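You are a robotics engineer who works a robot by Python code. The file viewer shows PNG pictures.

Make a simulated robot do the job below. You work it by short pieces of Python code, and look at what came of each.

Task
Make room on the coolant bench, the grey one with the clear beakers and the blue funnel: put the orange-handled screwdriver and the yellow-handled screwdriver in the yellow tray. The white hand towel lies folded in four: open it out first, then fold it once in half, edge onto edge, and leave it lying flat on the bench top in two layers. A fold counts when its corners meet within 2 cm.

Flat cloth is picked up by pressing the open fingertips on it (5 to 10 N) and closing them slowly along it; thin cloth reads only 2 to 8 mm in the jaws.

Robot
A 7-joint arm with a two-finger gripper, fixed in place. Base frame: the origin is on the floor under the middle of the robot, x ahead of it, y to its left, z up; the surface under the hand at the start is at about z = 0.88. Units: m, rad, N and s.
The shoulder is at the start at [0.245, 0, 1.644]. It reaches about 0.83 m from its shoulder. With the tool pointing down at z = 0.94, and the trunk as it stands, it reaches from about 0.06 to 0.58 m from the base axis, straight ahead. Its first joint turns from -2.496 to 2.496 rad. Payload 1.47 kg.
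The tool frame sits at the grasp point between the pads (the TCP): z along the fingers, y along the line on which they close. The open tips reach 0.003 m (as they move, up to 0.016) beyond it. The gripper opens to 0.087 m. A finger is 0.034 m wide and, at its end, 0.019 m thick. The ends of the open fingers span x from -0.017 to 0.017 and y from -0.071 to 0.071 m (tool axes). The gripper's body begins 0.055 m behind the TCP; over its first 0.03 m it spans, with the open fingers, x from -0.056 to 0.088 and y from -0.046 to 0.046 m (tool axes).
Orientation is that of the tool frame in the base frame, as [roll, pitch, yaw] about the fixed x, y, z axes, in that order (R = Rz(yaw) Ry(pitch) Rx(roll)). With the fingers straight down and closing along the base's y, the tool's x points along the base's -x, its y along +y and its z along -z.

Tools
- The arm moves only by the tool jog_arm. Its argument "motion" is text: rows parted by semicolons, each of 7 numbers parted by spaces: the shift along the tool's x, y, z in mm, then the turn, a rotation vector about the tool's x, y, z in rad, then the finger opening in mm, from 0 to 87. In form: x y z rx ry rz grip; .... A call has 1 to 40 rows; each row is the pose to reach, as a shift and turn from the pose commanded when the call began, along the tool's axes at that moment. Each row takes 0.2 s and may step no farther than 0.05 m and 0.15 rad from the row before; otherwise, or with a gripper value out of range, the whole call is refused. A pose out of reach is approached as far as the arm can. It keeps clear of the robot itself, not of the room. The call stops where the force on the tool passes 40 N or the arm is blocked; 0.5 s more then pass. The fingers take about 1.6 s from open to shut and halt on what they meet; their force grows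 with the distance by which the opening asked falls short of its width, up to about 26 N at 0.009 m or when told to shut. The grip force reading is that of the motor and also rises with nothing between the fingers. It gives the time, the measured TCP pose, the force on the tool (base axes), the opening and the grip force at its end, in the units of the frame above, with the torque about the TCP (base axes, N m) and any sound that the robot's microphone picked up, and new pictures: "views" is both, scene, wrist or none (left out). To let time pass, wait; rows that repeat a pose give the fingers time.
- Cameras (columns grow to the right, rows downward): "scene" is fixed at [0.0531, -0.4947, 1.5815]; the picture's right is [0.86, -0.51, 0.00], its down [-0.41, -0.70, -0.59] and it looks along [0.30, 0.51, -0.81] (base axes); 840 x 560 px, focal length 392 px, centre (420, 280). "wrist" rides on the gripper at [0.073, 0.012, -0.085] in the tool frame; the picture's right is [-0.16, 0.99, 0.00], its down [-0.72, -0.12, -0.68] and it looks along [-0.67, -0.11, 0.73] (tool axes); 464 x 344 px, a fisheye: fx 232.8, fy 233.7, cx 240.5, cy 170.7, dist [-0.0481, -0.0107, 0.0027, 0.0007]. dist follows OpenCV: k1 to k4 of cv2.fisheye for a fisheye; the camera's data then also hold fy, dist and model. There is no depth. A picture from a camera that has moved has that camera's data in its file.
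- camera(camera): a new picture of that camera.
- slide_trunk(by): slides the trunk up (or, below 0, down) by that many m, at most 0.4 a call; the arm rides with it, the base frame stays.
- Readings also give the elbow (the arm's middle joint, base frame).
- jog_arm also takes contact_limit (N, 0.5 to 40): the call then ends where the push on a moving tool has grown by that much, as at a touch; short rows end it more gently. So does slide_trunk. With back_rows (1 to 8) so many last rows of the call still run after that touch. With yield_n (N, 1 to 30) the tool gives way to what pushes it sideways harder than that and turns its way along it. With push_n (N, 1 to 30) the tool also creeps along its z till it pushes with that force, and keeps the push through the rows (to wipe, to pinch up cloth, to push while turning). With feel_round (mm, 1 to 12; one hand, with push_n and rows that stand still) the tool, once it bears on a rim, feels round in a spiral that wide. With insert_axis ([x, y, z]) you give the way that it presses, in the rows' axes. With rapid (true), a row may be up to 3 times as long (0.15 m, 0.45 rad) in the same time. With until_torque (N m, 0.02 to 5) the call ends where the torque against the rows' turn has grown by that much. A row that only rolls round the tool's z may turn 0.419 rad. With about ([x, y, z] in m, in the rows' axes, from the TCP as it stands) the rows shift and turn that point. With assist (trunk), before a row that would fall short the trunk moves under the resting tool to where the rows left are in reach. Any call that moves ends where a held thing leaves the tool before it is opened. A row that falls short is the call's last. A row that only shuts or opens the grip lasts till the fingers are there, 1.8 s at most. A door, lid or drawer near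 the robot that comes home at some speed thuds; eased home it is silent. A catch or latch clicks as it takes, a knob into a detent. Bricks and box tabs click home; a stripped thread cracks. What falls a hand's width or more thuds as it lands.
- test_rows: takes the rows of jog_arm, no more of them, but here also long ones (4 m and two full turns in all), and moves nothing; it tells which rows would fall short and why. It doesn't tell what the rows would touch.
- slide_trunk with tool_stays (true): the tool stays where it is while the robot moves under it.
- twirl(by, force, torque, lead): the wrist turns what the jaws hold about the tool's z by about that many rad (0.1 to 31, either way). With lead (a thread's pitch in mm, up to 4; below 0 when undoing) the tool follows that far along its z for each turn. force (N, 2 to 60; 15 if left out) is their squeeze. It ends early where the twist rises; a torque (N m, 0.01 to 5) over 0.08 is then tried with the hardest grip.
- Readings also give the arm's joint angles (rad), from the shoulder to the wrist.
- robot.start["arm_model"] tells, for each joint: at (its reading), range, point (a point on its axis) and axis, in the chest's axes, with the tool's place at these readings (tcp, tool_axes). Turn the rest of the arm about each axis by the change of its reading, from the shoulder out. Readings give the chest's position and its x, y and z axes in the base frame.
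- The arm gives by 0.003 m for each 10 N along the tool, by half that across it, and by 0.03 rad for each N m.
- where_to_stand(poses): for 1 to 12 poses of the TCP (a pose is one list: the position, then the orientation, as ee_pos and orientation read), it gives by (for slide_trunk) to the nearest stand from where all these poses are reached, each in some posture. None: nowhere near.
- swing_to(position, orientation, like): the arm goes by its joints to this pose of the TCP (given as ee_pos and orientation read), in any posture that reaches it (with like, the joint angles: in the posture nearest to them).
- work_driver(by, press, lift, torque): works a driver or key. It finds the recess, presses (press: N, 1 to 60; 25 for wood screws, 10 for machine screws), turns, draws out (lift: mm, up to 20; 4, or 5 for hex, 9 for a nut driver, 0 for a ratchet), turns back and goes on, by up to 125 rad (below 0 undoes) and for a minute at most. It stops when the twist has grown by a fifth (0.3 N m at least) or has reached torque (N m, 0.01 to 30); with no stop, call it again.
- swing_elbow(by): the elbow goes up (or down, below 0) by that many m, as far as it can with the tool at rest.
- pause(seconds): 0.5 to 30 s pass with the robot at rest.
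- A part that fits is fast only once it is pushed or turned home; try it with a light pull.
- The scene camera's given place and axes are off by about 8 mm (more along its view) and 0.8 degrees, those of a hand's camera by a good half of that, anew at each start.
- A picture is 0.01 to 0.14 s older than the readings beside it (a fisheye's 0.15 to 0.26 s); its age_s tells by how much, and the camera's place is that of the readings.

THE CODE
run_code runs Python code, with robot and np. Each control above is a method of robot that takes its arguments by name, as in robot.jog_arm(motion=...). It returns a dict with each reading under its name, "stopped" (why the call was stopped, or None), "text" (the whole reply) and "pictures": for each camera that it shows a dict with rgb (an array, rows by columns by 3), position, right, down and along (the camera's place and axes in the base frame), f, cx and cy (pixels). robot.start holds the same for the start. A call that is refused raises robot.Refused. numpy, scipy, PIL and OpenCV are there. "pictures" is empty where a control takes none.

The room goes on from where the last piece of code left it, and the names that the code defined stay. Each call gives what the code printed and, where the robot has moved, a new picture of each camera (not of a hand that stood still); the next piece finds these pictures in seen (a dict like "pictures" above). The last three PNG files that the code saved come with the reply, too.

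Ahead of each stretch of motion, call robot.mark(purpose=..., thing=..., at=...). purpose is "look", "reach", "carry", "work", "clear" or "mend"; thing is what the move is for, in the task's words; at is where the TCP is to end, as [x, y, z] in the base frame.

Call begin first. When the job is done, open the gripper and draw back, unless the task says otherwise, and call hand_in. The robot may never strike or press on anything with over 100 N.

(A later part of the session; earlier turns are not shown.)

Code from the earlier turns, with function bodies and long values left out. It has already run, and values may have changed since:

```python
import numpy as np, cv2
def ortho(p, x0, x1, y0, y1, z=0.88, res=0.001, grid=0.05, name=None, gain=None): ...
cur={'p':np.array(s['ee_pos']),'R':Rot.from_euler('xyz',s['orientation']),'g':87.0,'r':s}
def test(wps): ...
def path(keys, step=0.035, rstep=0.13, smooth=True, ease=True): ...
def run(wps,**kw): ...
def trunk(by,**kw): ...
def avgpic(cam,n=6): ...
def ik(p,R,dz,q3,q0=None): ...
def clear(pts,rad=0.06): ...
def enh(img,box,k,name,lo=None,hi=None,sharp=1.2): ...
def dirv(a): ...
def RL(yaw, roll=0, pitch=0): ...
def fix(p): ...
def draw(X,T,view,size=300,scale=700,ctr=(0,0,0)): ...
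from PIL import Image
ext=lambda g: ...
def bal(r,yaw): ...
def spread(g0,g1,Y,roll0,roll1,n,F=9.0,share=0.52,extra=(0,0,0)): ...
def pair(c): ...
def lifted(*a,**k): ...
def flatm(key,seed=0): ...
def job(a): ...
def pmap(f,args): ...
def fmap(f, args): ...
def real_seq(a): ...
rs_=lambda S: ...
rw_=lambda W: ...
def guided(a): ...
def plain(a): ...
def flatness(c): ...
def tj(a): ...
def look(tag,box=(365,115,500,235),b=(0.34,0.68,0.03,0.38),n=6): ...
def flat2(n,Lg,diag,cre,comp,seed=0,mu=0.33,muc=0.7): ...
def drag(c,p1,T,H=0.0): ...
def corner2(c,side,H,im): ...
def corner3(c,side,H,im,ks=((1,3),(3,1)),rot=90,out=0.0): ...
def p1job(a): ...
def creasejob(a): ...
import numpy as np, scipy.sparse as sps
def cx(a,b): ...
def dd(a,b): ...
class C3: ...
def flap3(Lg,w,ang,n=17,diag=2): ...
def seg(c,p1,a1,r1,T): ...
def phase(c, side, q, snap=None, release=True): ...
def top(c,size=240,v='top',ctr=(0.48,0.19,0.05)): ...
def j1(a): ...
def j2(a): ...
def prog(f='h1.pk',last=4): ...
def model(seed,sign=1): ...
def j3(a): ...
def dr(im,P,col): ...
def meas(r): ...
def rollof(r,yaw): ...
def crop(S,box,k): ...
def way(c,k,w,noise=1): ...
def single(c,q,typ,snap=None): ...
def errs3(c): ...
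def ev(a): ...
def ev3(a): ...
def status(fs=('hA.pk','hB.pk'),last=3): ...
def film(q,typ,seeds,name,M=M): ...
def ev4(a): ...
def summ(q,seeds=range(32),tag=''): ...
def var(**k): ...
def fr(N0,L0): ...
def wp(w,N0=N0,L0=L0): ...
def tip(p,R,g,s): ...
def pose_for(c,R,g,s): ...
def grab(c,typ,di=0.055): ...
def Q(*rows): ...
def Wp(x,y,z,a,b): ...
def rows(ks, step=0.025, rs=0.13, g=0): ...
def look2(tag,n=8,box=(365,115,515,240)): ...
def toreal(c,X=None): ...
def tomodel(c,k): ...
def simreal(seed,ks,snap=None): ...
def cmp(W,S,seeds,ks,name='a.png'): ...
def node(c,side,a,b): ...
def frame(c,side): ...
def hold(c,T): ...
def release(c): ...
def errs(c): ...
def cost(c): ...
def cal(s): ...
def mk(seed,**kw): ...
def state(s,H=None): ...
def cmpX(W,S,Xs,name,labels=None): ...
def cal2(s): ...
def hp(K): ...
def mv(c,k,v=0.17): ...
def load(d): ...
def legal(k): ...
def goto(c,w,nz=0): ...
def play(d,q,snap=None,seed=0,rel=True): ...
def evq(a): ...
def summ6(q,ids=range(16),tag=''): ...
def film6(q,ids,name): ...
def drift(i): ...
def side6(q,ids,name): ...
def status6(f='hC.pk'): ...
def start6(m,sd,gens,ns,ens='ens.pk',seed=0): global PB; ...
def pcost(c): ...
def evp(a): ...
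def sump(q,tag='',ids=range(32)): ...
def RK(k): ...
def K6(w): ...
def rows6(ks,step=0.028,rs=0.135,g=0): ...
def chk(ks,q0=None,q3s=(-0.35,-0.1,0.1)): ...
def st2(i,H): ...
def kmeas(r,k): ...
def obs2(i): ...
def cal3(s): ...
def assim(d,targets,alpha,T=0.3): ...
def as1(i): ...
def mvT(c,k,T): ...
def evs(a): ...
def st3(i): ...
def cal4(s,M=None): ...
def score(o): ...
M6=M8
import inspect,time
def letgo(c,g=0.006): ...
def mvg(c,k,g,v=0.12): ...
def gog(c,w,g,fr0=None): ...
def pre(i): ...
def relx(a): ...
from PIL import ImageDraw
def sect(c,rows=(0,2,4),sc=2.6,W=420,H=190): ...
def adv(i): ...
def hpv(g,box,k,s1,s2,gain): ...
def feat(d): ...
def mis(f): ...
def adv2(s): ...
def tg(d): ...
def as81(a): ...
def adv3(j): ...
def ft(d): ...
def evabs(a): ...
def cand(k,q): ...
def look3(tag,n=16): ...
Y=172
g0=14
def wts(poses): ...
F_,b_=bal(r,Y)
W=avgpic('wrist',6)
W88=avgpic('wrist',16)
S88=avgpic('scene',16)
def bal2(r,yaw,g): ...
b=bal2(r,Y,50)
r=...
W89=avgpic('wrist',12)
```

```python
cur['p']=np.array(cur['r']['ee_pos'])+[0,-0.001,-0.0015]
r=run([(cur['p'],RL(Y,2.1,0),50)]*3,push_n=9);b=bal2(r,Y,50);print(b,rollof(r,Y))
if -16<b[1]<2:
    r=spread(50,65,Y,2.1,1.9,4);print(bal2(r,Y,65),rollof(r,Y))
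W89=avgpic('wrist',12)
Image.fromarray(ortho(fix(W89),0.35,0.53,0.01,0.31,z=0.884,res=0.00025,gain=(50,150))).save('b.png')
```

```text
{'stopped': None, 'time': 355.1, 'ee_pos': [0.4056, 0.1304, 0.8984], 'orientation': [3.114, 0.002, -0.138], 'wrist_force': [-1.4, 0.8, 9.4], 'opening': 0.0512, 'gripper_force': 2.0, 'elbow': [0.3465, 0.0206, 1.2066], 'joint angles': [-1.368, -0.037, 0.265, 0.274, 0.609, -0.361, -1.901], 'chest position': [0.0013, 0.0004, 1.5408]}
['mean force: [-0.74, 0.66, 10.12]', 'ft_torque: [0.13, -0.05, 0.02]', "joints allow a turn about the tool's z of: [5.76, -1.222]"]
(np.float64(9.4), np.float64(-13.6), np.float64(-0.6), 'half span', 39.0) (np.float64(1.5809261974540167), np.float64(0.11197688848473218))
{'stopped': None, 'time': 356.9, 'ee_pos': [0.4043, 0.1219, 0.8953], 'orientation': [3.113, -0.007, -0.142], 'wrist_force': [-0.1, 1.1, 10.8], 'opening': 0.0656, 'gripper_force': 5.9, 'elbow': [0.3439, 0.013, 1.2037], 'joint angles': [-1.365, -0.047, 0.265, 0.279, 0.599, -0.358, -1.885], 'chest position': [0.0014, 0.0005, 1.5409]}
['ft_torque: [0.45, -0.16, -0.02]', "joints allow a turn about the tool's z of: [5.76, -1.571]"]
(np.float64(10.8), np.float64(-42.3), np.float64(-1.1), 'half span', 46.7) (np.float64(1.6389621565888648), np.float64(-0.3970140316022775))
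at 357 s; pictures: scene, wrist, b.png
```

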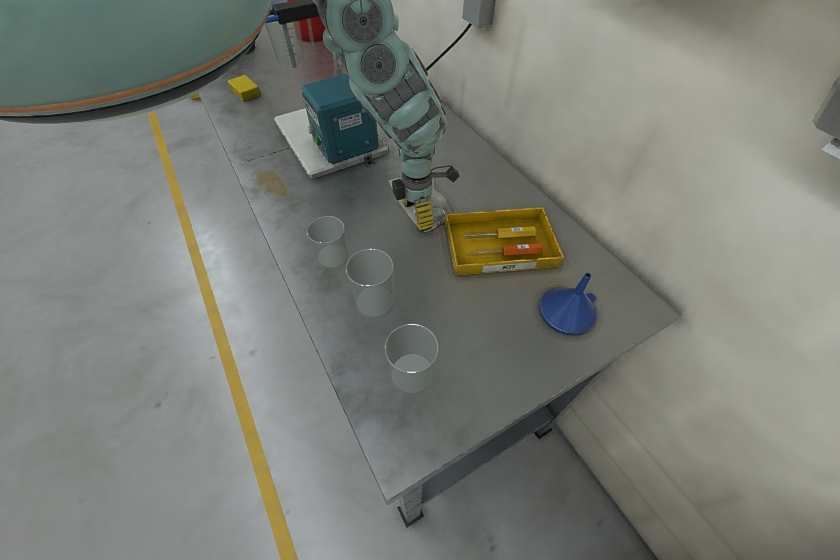

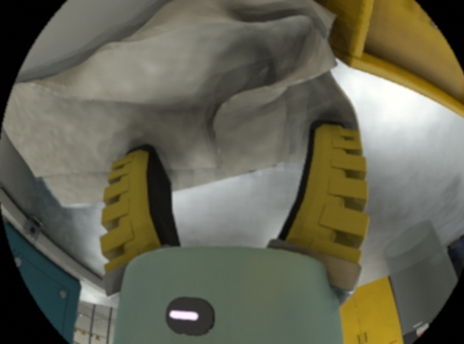

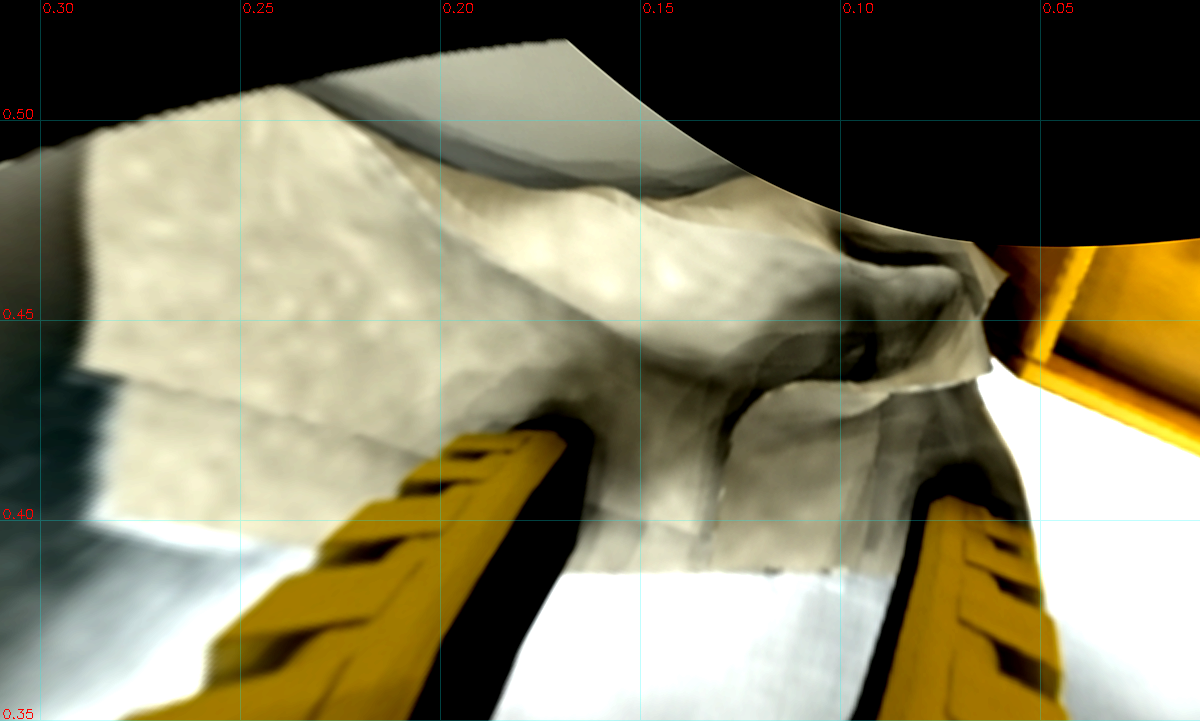

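```python
p0=np.array(cur['r']['ee_pos'])+[0,0,-0.0015];cur['p']=p0.copy();d=dirv(96)
robot.mark(purpose='mend',thing='white hand towel',at=[float(v) for v in (p0+d*0.021).round(3)])
r=run([(p0+d*s,RL(Y,1.6,0),65) for s in (0.003,0.007,0.011,0.015,0.019,0.022)],push_n=9);print(bal2(r,Y,65))
W90=avgpic('wrist',12)
Image.fromarray(ortho(fix(W90),0.35,0.53,0.02,0.33,z=0.884,res=0.00025,gain=(50,150))).save('b.png')
```

```text
{'stopped': 'stopped in row 4: the held thing left the tool; the commanded pose is now the measured one', 'time': 358.1, 'ee_pos': [0.4035, 0.1269, 0.895], 'orientation': [3.116, 0.001, -0.142], 'wrist_force': [-0.1, 0.3, 0.3], 'opening': 0.0798, 'gripper_force': 1.2, 'elbow': [0.3443, 0.0157, 1.204], 'joint angles': [-1.363, -0.042, 0.264, 0.276, 0.604, -0.358, -1.897], 'chest position': [0.0011, 0.0004, 1.5406]}
['ft_torque: [0.0, -0.03, 0.05]', "joints allow a turn about the tool's z of: [5.76, -1.571]", 'stopped in row 4: the held thing left the tool; the commanded pose is now the measured one']
(np.float64(0.3), np.float64(-2.7), np.float64(-0.3), 'half span', 46.7)
at 359 s; pictures: scene, wrist, b.png
```

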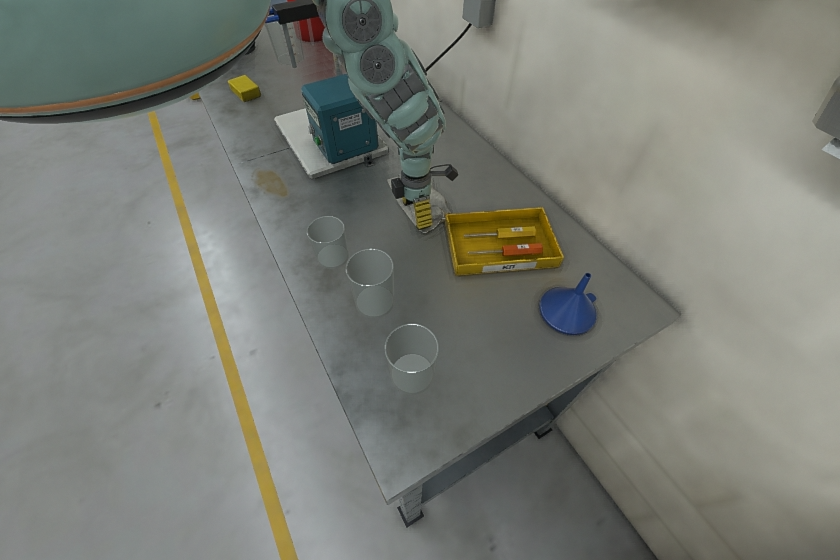

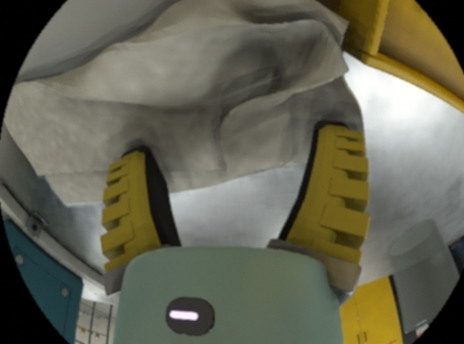

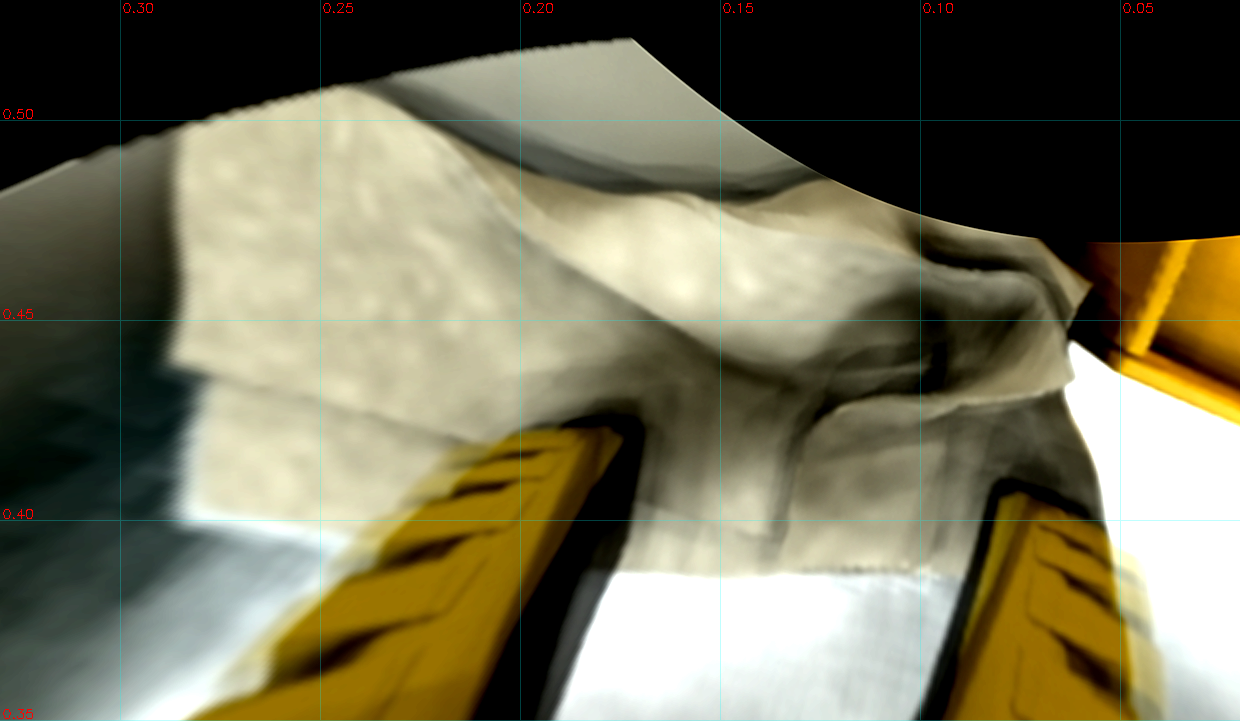

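```python
c=robot.camera(camera='wrist');print({k:v for k,v in c.items() if k not in('pictures',)})
W90=avgpic('wrist',8)
Image.fromarray(ortho(fix(W90),0.35,0.53,0.02,0.33,z=0.884,res=0.00025,gain=(50,150))).save('b.png')
```

```text
{'stopped': None, 'text': 'taken', 'taken': ''}
at 359 s; pictures: b.png
```

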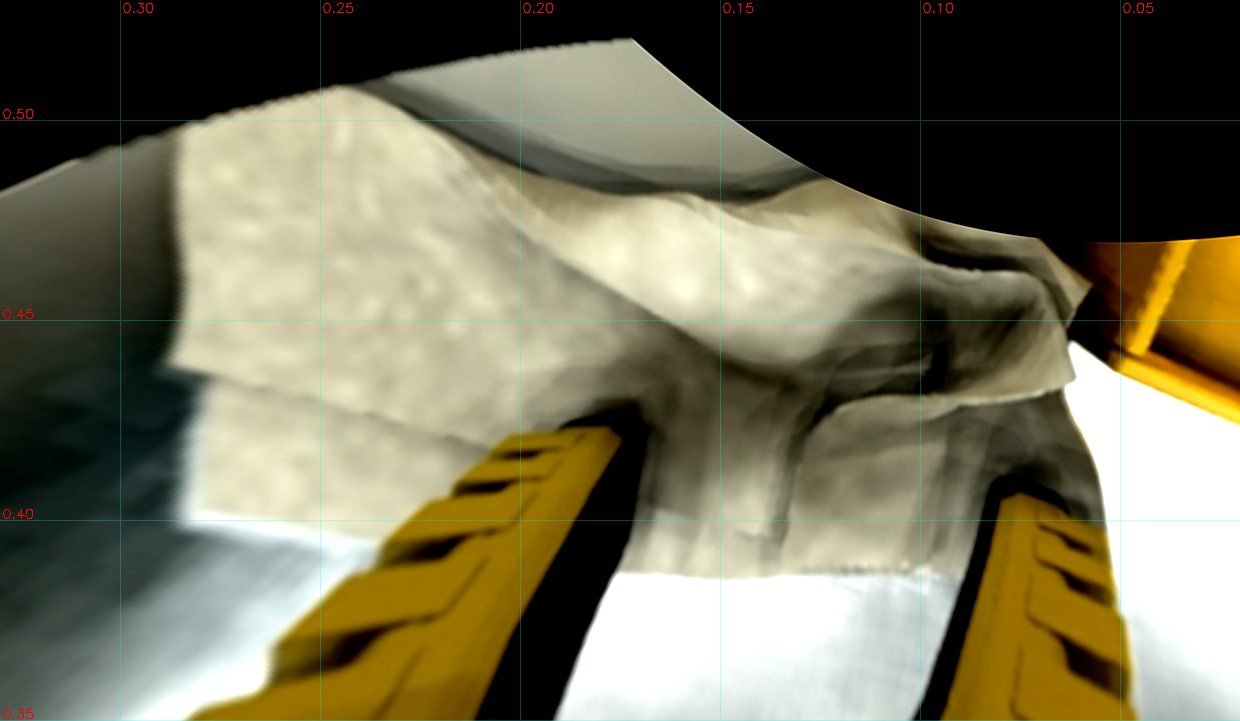

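```python
tags=sorted(int(k[1:]) for k in list(globals()) if k[0]=='W' and k[1:].isdigit() and isinstance(globals()[k],dict));print(tags)
ims=[]
for t_ in [t for t in tags if 44<=t<=79]:
    im=globals()['W%d'%t_]['rgb'].copy();im=cv2.resize(im,(270,200));im=np.clip(im.astype(float)*1.4,0,255).astype(np.uint8);cv2.putText(im,str(t_),(2,16),0,0.6,(255,0,0),2);ims.append(im)
while len(ims)%6: ims.append(ims[0]*0)
Image.fromarray(np.vstack([np.hstack(ims[i:i+6]) for i in range(0,len(ims),6)])).save('a.png')
```

```text
[0, 1, 2, 3, 4, 6, 7, 8, 9, 10, 11, 12, 13, 14, 15, 16, 17, 18, 19, 20, 21, 22, 23, 24, 25, 26, 27, 28, 29, 30, 31, 32, 33, 34, 35, 36, 37, 38, 39, 41, 42, 43, 44, 45, 46, 47, 48, 49, 50, 51, 52, 53, 54, 55, 56, 57, 58, 59, 60, 61, 62, 63, 64, 65, 66, 67, 68, 69, 70, 71, 72, 73, 74, 75, 76, 77, 78, 79, 80, 81, 82, 83, 84, 85, 86, 87, 88, 89, 90]
at 359 s; pictures: a.png
```

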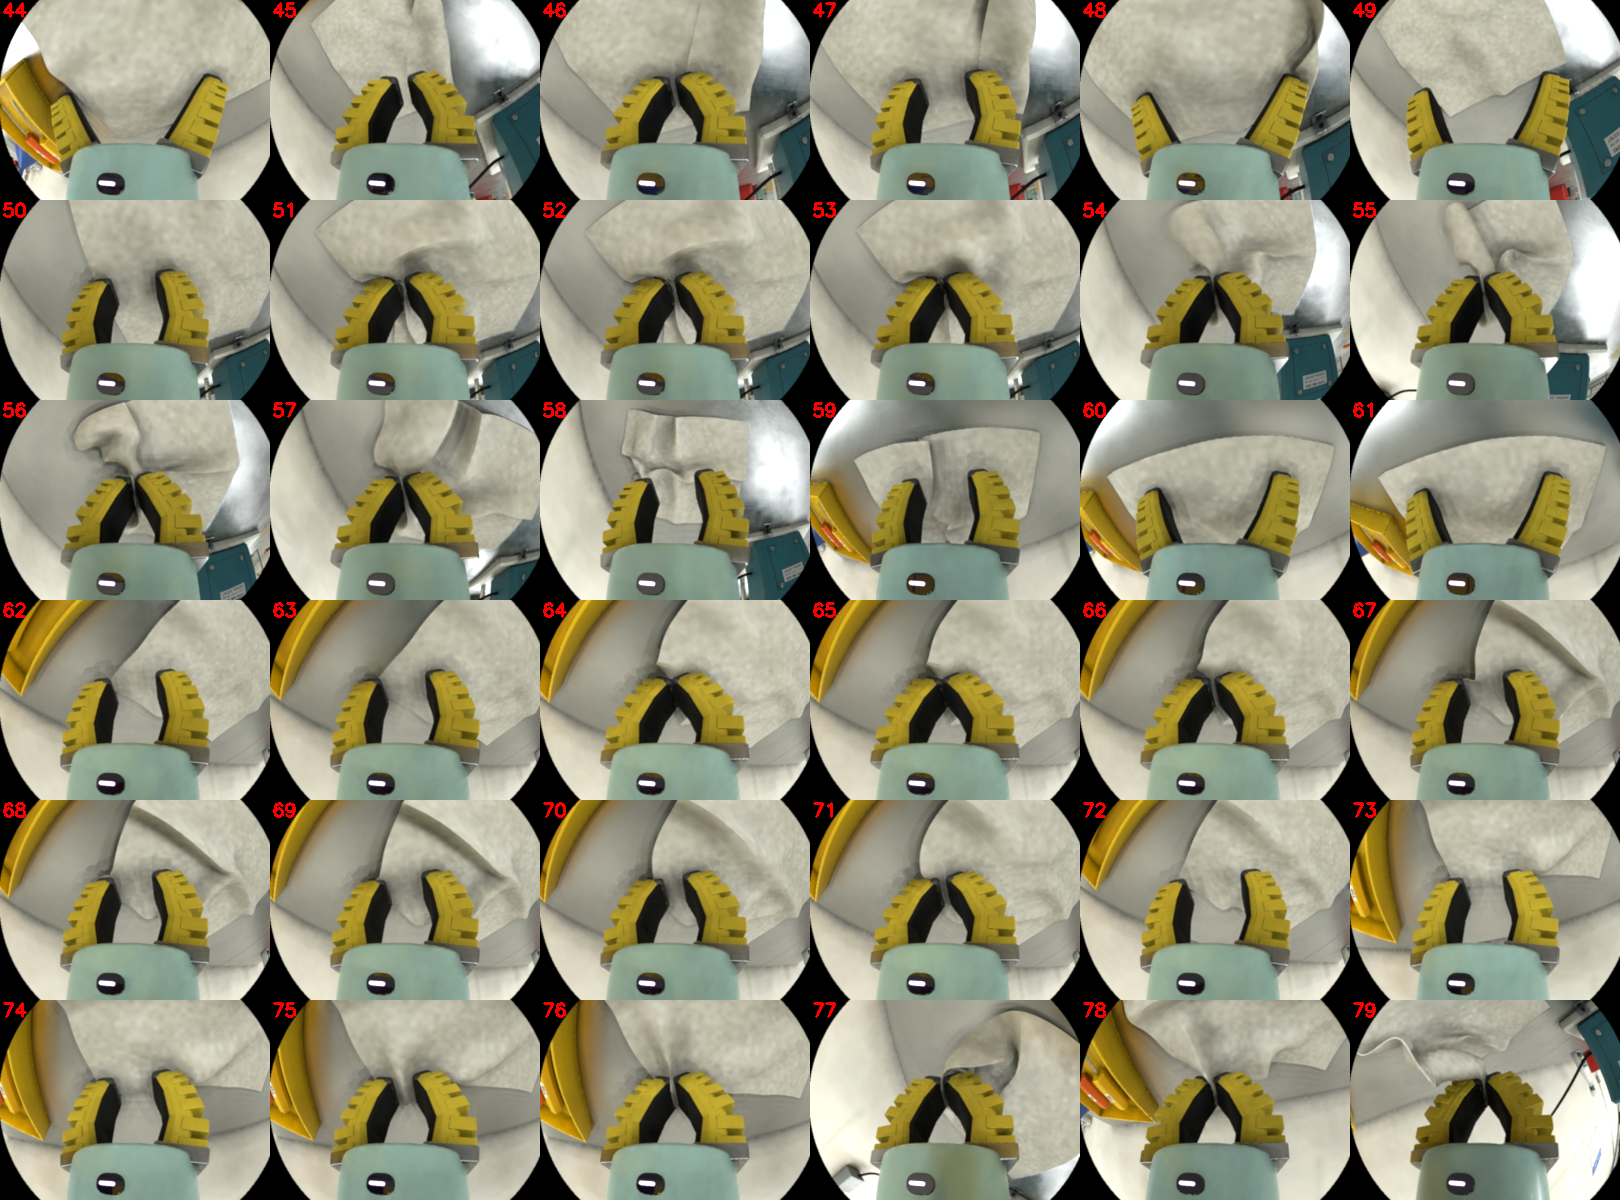

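```python
Y=79;cur['g']=65
pH=np.array([0.462,0.275,1.035])
keys=[(cur['p']+[0,0.002,0.035],cur['R'],65),(np.array([0.43,0.19,1.0]),RL(130,0,6),45),(pH,RL(Y,0,12),20)]
rw=path(keys);print(len(rw),test(rw))
for dz in (-0.08,-0.1,-0.12):
    for p in ([0.462,0.30,0.896],[0.41,0.31,0.90],[0.47,0.27,0.98]):
        q,e,pts=ik(np.array(p),RL(Y,0,12),dz,0.0,np.array([-0.9,0.1,0,0.3,0.3,-0.3,-0.5]));print(dz,p,q.round(2),round(e,4),clear(pts))
```

```text
15 every row is in reach
-0.08 [0.462, 0.3, 0.896] [-0.88  0.14  0.    0.22  0.11 -0.38 -0.54] 0.0 [0.188 0.057 0.096]
-0.08 [0.41, 0.31, 0.9] [-1.03  0.09  0.    0.28  0.08 -0.4  -0.36] 0.0 [0.16  0.047 0.1  ]
-0.08 [0.47, 0.27, 0.98] [-0.79  0.06  0.    0.42  0.12 -0.56 -0.56] 0.0 [0.163 0.103 0.18 ]
-0.1 [0.462, 0.3, 0.896] [-0.88  0.12  0.    0.27  0.1  -0.42 -0.52] 0.0 [0.167 0.057 0.096]
-0.1 [0.41, 0.31, 0.9] [-1.03  0.08  0.    0.32  0.07 -0.44 -0.36] 0.0 [0.144 0.047 0.1  ]
-0.1 [0.47, 0.27, 0.98] [-0.79  0.06  0.    0.44  0.12 -0.6  -0.55] 0.0 [0.147 0.103 0.18 ]
-0.12 [0.462, 0.3, 0.896] [-0.88  0.11  0.    0.31  0.1  -0.46 -0.51] 0.0 [0.146 0.057 0.096]
-0.12 [0.41, 0.31, 0.9] [-1.03  0.07  0.    0.36  0.07 -0.48 -0.35] 0.0 [0.126 0.047 0.1  ]
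-0.12 [0.47, 0.27, 0.98] [-0.79  0.06  0.    0.47  0.12 -0.63 -0.54] 0.0 [0.131 0.103 0.17 ]
at 359 s; pictures: scene, wrist
```

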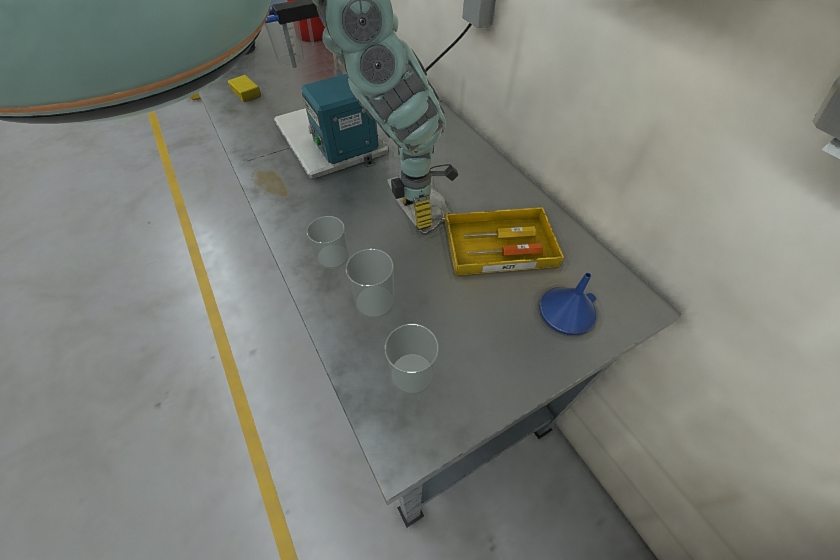

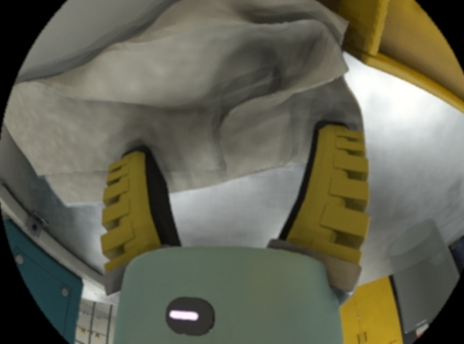

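```python
robot.mark(purpose='reach',thing='white hand towel',at=[0.462,0.275,0.955])
r=run(rw)
r=trunk(-0.08)
def look4(tag,b=(0.37,0.56,0.17,0.36),n=16,res=0.0002):
    W=avgpic('wrist',n);S=avgpic('scene',12);globals()['W%d'%tag]=W;globals()['S%d'%tag]=S
    enh(W['rgb'],(80,0,400,200),4,'a.png',sharp=0.8)
    Image.fromarray(ortho(fix(W),*b,z=0.884,res=res,gain=(60,190))).save('b.png');enh(S['rgb'],(370,140,480,245),9,'c.png',lo=60,hi=220,sharp=0.8)
look4(91)
```

```text
{'stopped': None, 'time': 362.2, 'ee_pos': [0.4622, 0.2747, 1.0363], 'orientation': [-3.142, 0.209, -1.765], 'wrist_force': [-0.5, -0.9, -0.2], 'opening': 0.0222, 'gripper_force': 4.4, 'elbow': [0.3579, 0.1015, 1.2372], 'joint angles': [-0.902, 0.065, 0.08, 0.407, 0.253, -0.543, -0.45], 'chest position': [0.0011, 0.0003, 1.5408]}
['ft_torque: [-0.02, 0.02, -0.01]', "joints allow a turn about the tool's z of: [4.014, -2.793]"]
{'stopped': None, 'time': 363.8, 'ee_pos': [0.463, 0.275, 0.9551], 'orientation': [3.14, 0.211, -1.763], 'wrist_force': [-0.2, -0.6, -0.7], 'opening': 0.0222, 'gripper_force': 4.8, 'elbow': [0.3589, 0.0981, 1.1619], 'joint angles': [-0.925, 0.063, 0.101, 0.405, 0.291, -0.539, -0.431], 'chest position': [-0.0001, 0.0006, 1.4613]}
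['ft_torque: [0.0, 0.03, -0.02]']
at 364 s; pictures: scene, wrist, a.png, b.png, c.png
```

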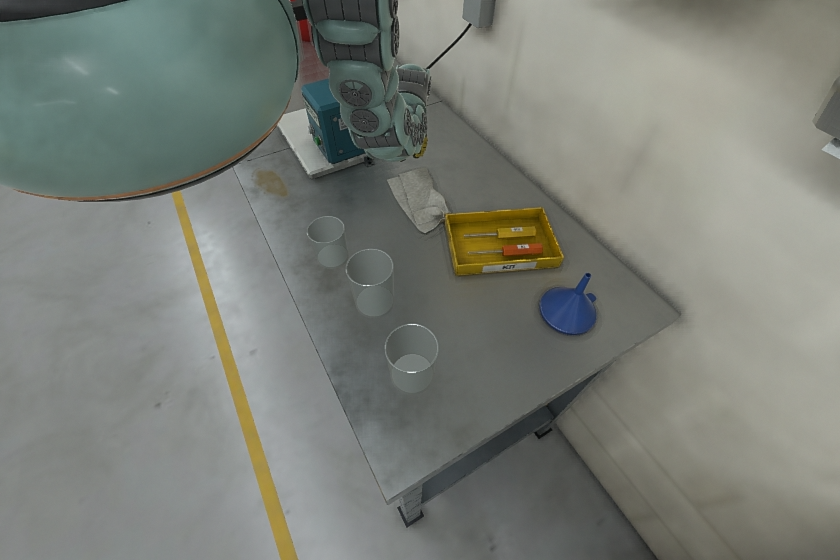

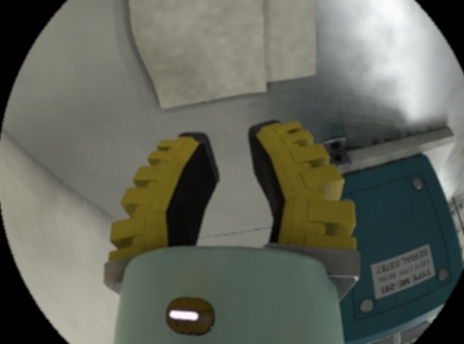

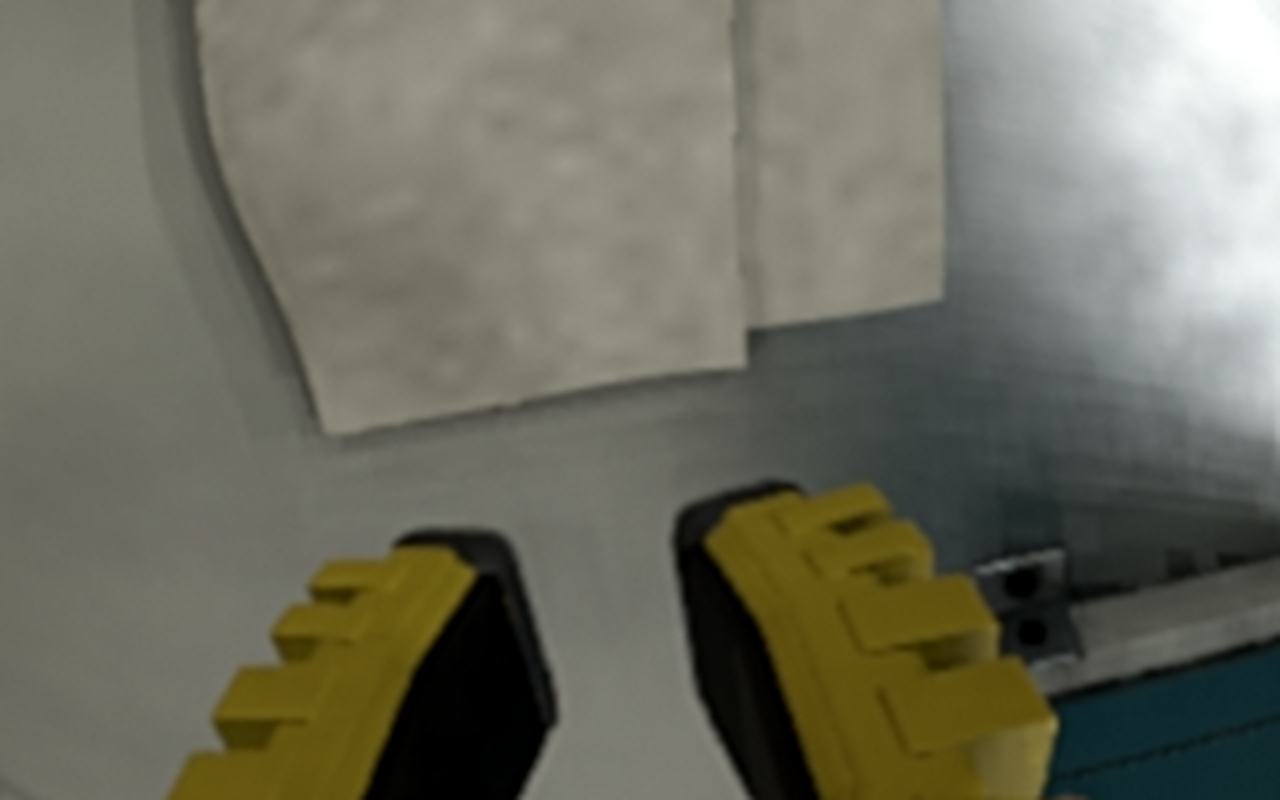

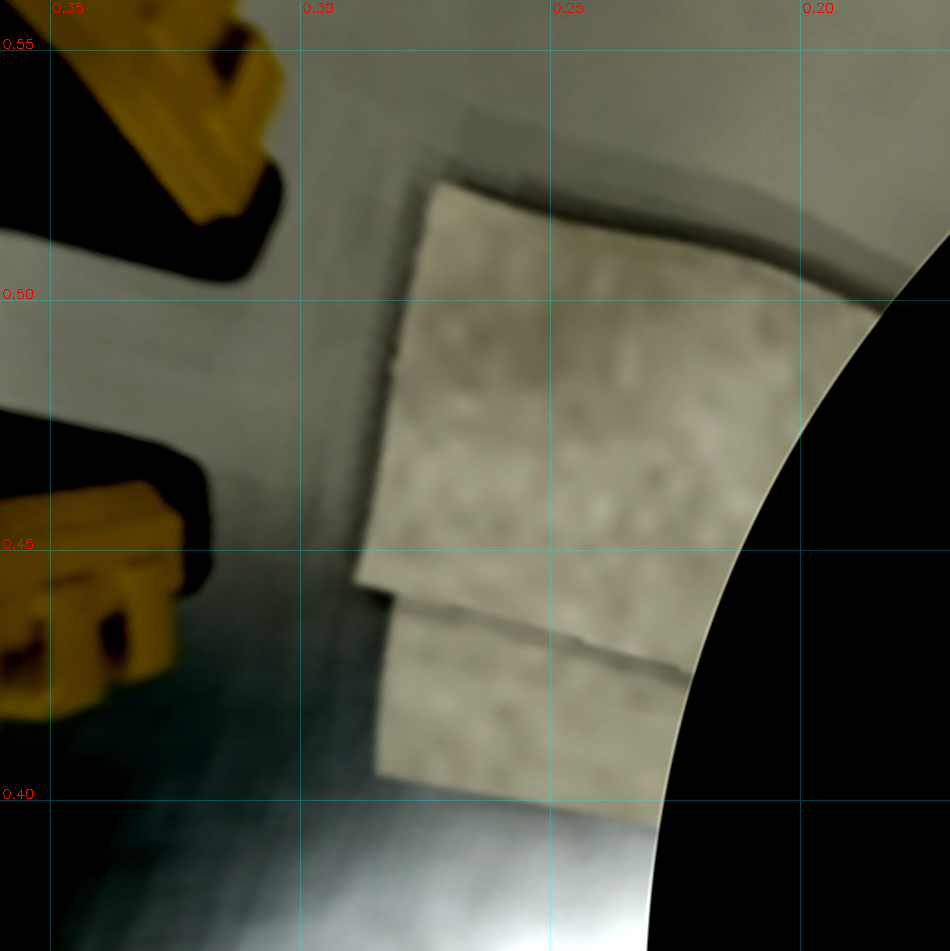

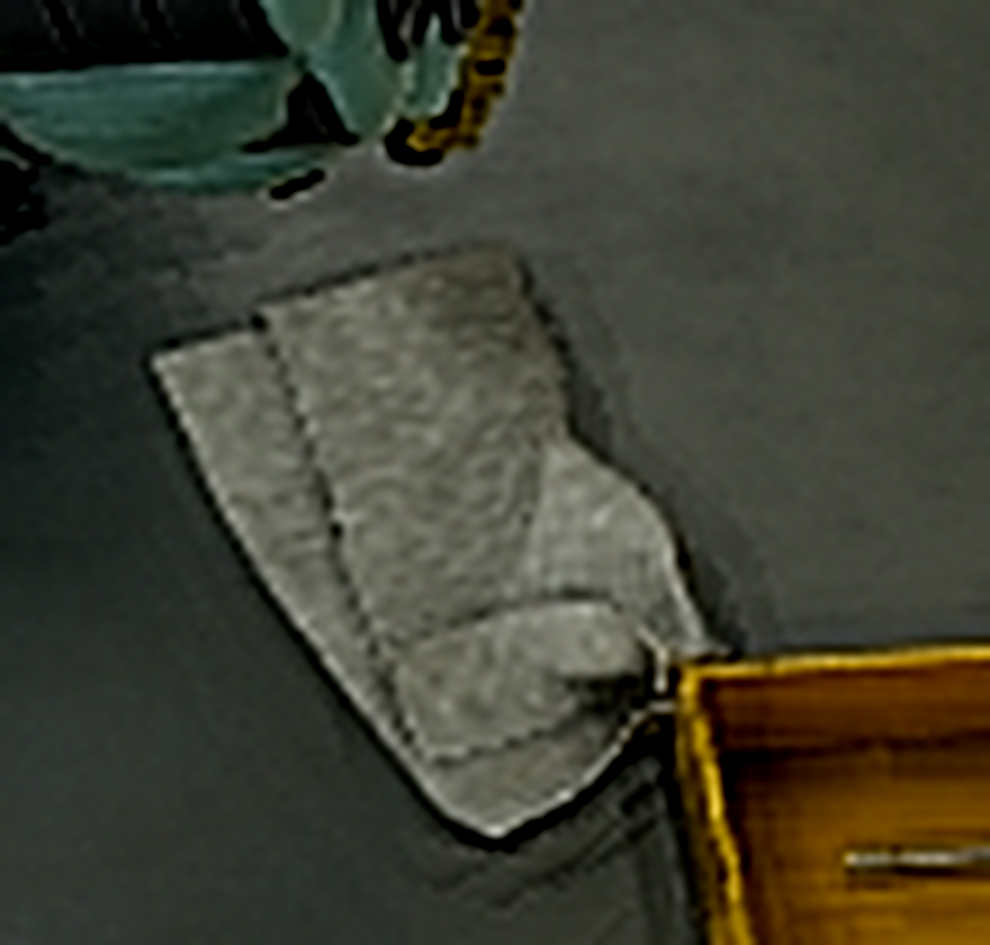

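```python
CS={12:[0,0,0,0,0,170,10,0,160,189,194,188],10:[0,0,0,0,0,170,10,8,165,192,195,190],9:[0,0,0,0,0,170,10,30,180,200,200,185],8:[0,0,0,0,0,170,10,55,197,207,197,181],
7:[0,0,0,0,0,170,10,80,210,222,183,180],6:[0,0,0,0,0,168,15,105,218,222,183,180],4:[0,0,0,0,0,160,30,140,230,218,181,180],2:[0,0,0,0,0,155,45,170,235,202,180,180],0:[0,0,0,0,0,150,55,175,240,196,180,180]}
def mk13(seed,**kw):
    r=np.random.RandomState(seed)
    P=dict(n=13,dt=4e-4,Lg=r.uniform(0.010,0.016),diag=r.choice([0,1,2]),comp=r.uniform(0.5,1.0),shear=np.exp(r.uniform(np.log(0.002),np.log(0.02))),muc=r.uniform(0.6,1.1),mu=r.uniform(0.28,0.4),th=0.0025);P.update(kw)
    c=M6['C3'](seed=seed,org=(0,0),**P);c.par=P;h=c.h;ks=sorted(CS);A=np.array([CS[k] for k in ks],float);X=np.zeros((13,13,3))
    for v in range(13):
        a=np.radians([np.interp(v,ks,A[:,j]) for j in range(12)]);X[1:,v,0]=np.cumsum(np.cos(a))*h;X[1:,v,2]=np.cumsum(np.sin(a))*h;X[:,v,1]=v*h
    X[:,:,2]=np.maximum(X[:,:,2],0);X[6:,:,2]=np.maximum(X[6:,:,2],0.003);X[6:,:,1]+=np.linspace(0.001,0.004,7)[:,None]
    th=np.radians(-6.6);Rz=np.array([[np.cos(th),-np.sin(th)],[np.sin(th),np.cos(th)]]);X[:,:,:2]=X[:,:,:2]@Rz.T+[0.378,0.049]
    c.X=np.ascontiguousarray(X.reshape(-1,3).T);c.lp=np.linalg.norm(c.x[c.e0]-c.x[c.e1],axis=1);c.free=np.ones(c.N,bool)
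    bd=c.bd;c.bd=0;c.bend();c.bd=bd;c.damp=60;c.run(0.15);c.damp=10;c.run(0.25);c.damp=2.5;c.k0=np.zeros(6);return c
def xs(c,cols=(12,9,6,3,0),sc=1.5,W=270,H=190):
    im=Image.new('RGB',(W,H),'white');d=ImageDraw.Draw(im);o,ex,ey=M6['frame'](c,0);X=c.x.reshape(13,13,3);top=X[...,2].max()>0.04
    for j,(v,col) in enumerate(zip(cols,('red','orange','green','blue','black'))):
        d.line([(30+((p[:2]-o)@ex)*1000*sc,H-6-p[2]*1000*sc-(0 if top else 36*(4-j))) for p in X[:,v]],fill=col,width=2)
    return np.array(im)
def pic13(c): return np.vstack([cv2.resize(draw(c.x,c.T,'top',size=270,scale=900,ctr=(0.45,0.17,0)),(270,270))[30:240],xs(c)])
t=time.time();Z0=fmap(lambda s:mk13(s).__dict__,list(range(10)));print(time.time()-t)
ims=[pic13(M6['load'](d)) for d in Z0];Image.fromarray(np.vstack([np.hstack(ims[:5]),np.hstack(ims[5:])])).save('a.png')
print([(round(d['par']['Lg'],4),round(d['par']['shear'],3),round(d['par']['muc'],2),int(d['par']['diag'])) for d in Z0]);print([M6['errs'](M6['load'](d))[:4].round() for d in Z0])
```

```text
2.5446653366088867
[(0.0133, np.float64(0.014), 1.02, 1), (0.0125, np.float64(0.003), 1.1, 0), (0.0126, np.float64(0.018), 0.84, 1), (0.0133, np.float64(0.003), 0.88, 1), (0.0158, np.float64(0.01), 0.95, 1), (0.0113, np.float64(0.017), 0.84, 1), (0.0154, np.float64(0.002), 0.65, 0), (0.0105, np.float64(0.019), 0.83, 1), (0.0152, np.float64(0.005), 1.01, 1), (0.0101, np.float64(0.002), 0.76, 2)]
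[array([ 5., 10., 43., -7.]), array([ 4.,  7., 42., -4.]), array([ 5., 11., 43., -7.]), array([ 4.,  8., 42., -4.]), array([ 4.,  9., 40., -6.]), array([ 5., 11., 43., -7.]), array([ 3.,  8., 42., -4.]), array([ 5., 11., 43., -7.]), array([ 5.,  8., 40., -5.]), array([ 4.,  7., 42., -3.])]
at 364 s; pictures: a.png
```

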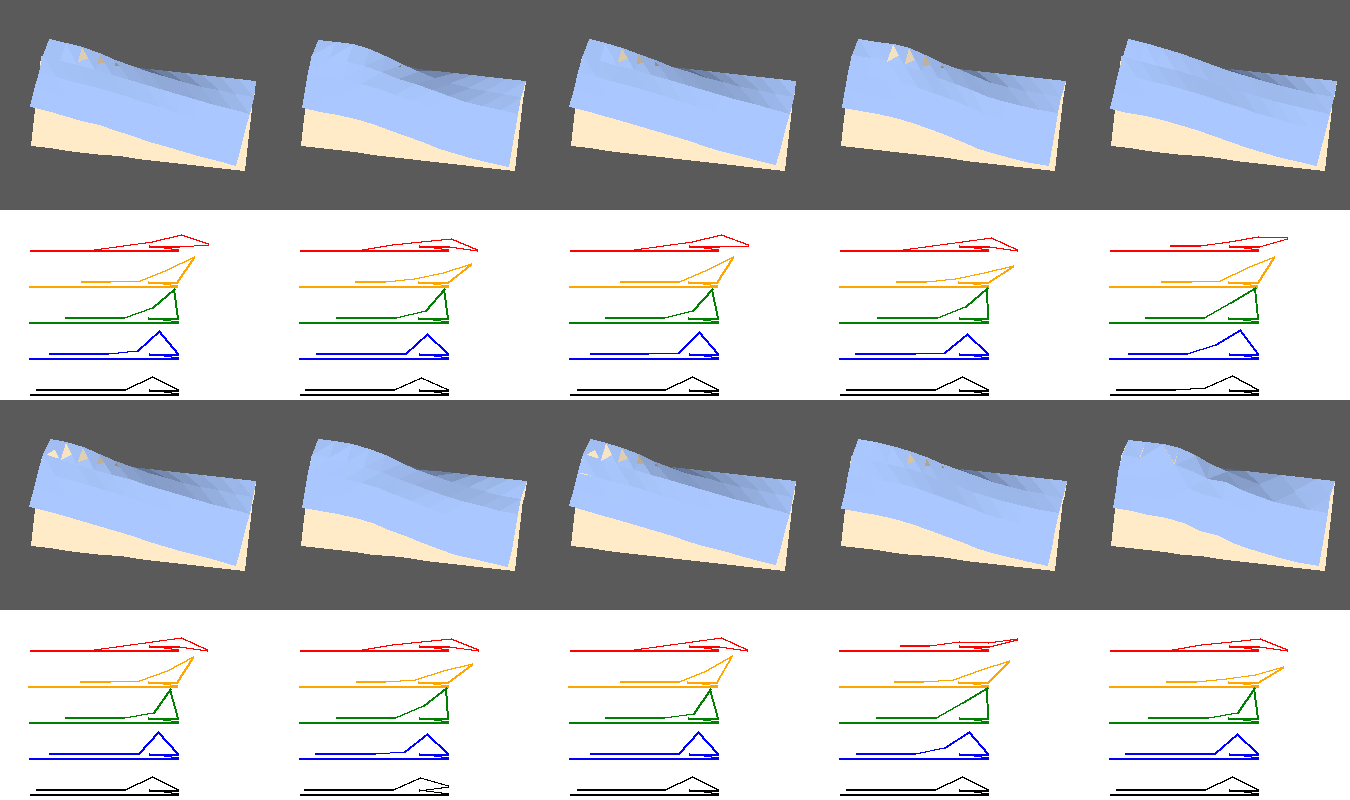

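```python
EX=np.array([np.cos(np.radians(-6.6)),np.sin(np.radians(-6.6)),0]);EY=np.array([-EX[1],EX[0],0]);O13=np.array([0.378,0.049,0])
fw=lambda w:O13+EX*w[0]/1000+EY*w[1]/1000+[0,0,w[2]/1000]
def pinmv(c,ids,wps,v=0.12,snap=None,offs=None):
    ids=np.array([a*13+b for a,b in ids]);c.P=ids;x=c.x[ids].copy();off=x-x[0] if offs is None else np.array([EX*o[0]+EY*o[1]+[0,0,o[2]] for o in offs])/1000
    for w in wps:
        t=fw(w)+off;x0=x.copy();c.run(0.08+np.linalg.norm(t[0]-x0[0])/v,lambda f:x0+(t-x0)*(f*f*(3-2*f)*0.5+0.5*f));x=t
        snap and snap(c)
    c.P=np.array([],int);c.run(0.4);snap and snap(c)
def met(c):
    X=c.x.reshape(13,13,3);o,ex,ey=M6['frame'](c,0);w=((X[...,:2]-X[0,:,:2])@ex)*1000
    return np.r_[M6['errs'](c)[:4],w[6,[12,9,6,3,0]],w[12,6],X[...,2].max()*1000].round().astype(int)
def trial(steps,ids=range(10),film=None,Z=None):
    Z=Z or Z0
    def one(i):
        c=M6['load'](dict(Z[i]));ims=[]
        for st in steps: pinmv(c,*st[:2],snap=(lambda c:ims.append(pic13(c))) if film and i in film else None,offs=st[2] if len(st)>2 else None)
        return met(c),(np.hstack(ims) if ims else None),c.__dict__
    R=fmap(one,list(ids));return R
gT=[(11,12)]
PP={'low':[(55,240,18),(30,235,45),(20,243,8)],
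'high':[(65,236,30),(100,210,108),(50,225,78),(20,245,8)],
'back':[(70,236,30),(110,215,95),(150,205,95),(70,220,85),(20,245,8)],
'back2':[(70,236,30),(130,220,75),(185,205,65),(120,205,95),(55,225,70),(20,245,8)],
'fwd':[(50,238,25),(0,232,50),(-15,238,20),(20,243,8)]}
print('Rx Ry Tx Ty | r6 at v12 9 6 3 0 | mid edge, zmax')
for k,q in PP.items():
    R=trial([(gT,q)],film=[0,1] if k=='back' else None);print(k);print(np.array([r[0] for r in R]))
    if k=='back': Image.fromarray(np.vstack([r[1] for r in R[:2]])).save('a.png')
```

```text
Rx Ry Tx Ty | r6 at v12 9 6 3 0 | mid edge, zmax
low
[[ 7  6  9 -6 80 80 80 80 80 12 16]
 [ 1  9 10 -7 79 80 80 79 79 18 19]
 [ 8  5  7 -5 80 80 80 80 80 11 16]
 [ 4  8  2 -6 80 80 80 80 79 15 18]
 [ 6  6  6 -6 80 80 80 80 79 11 18]
 [ 7  6  8 -5 80 80 80 80 80 12 17]
 [ 1 10 12 -8 79 79 79 79 79 14 18]
 [ 8  6  7 -5 80 80 80 80 80 11 16]
 [ 5  8  3 -7 80 80 80 80 79 14 17]
 [ 3  9 12 -7 79 79 79 79 79 18 19]]
high
[[  5  18  17  -7  80  80  80  80  80  18  21]
 [  7  33  18  -3  80  80  80  80  80  38  22]
 [  3  14   7  -2  80  80  80  80  80  13  17]
 [  6  28  42 -25  80  80  80  80  80  32  22]
 [ 40  10  39 -10 119 119 119 119 119  40   5]
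 [  4  18  17   6  80  80  80  80  80  16  19]
 [  3  52 147  63 107  82  80  80  80  51  25]
 [  3  15  25  11  80  80  80  80  79   8  20]
 [ 40  17  39 -17 119 119 119 119 119  40   4]
 [  6  34   9  -3  80  80  80  80  80  37  22]]
back
[[ 40   5  13   3 119 119 119 119 119  35  20]
 [ 16  48  73 -11 118 118 118 109  90  57  22]
 [ 40   7  40  -7 119 119 119 119 119  40   3]
 [ 42  28  14  -8 119 119 119 119 119  42  19]
 [ 39   8  26  -7 119 119 119 119 119  35  20]
 [ 39  12  37  15 119 119 119 119 119  45  22]
 [ 19  52  49 -18 119 119 119 119 119  66  20]
 [  4  33  30  -1 100  79  80  79  79  42  36]
 [ 41  25  53   4 119 119 119 119 119  48  19]
 [ 12  45  11  -8 110  80  80  80  80  51  22]]
back2
[[ 40   1  36  13 119 119 119 119 119  28  20]
 [ 22  58  42  -6 117  94  81  81  81  80  29]
 [ 40   6  40  -6 119 119 119 119 119  40   3]
 [ 42  27  47   6 119 119 119 119 119  58  22]
 [ 40   3  15  -2 119 119 119 119 119  32  20]
 [ 22  40  39  -7  79  79  80  80  80  84  37]
 [ 24  58  45 -13 119 119 119 119 119  70  21]
 [ 19  45  39  -3 110  79  80  80  80  80  37]
 [ 47  20  37  11 119 119 119 119 119  43  20]
 [ 18  53  55 -18  80  80  80  80  80  76  22]]
fwd
[[  5   4 -18  -3  79  80  85  85  83  -4  22]
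 [  1   9 -10  -6  80  80  80  80  80   9  22]
 [ -3   3 -22  -2  79  80  80  80  80  -9  22]
 [  4   7 -23  -5  80  80  80  80  79   1  22]
 [  3   6   0  -6 119 119 119 119 119   1  10]
 [  5   4 -18  -3  79  80  79  79  79  -4  22]
 [  0   8   0  -8 119 119 119 119 119   1  10]
 [  3   5  -7  -4  79  79  79  79  79  -1  21]
 [  6   7 -16  -6  96 109 118 118 118   2  20]
 [  3   8   0  -7  79  80  80  80  80   7  16]]
at 364 s; pictures: a.png
```

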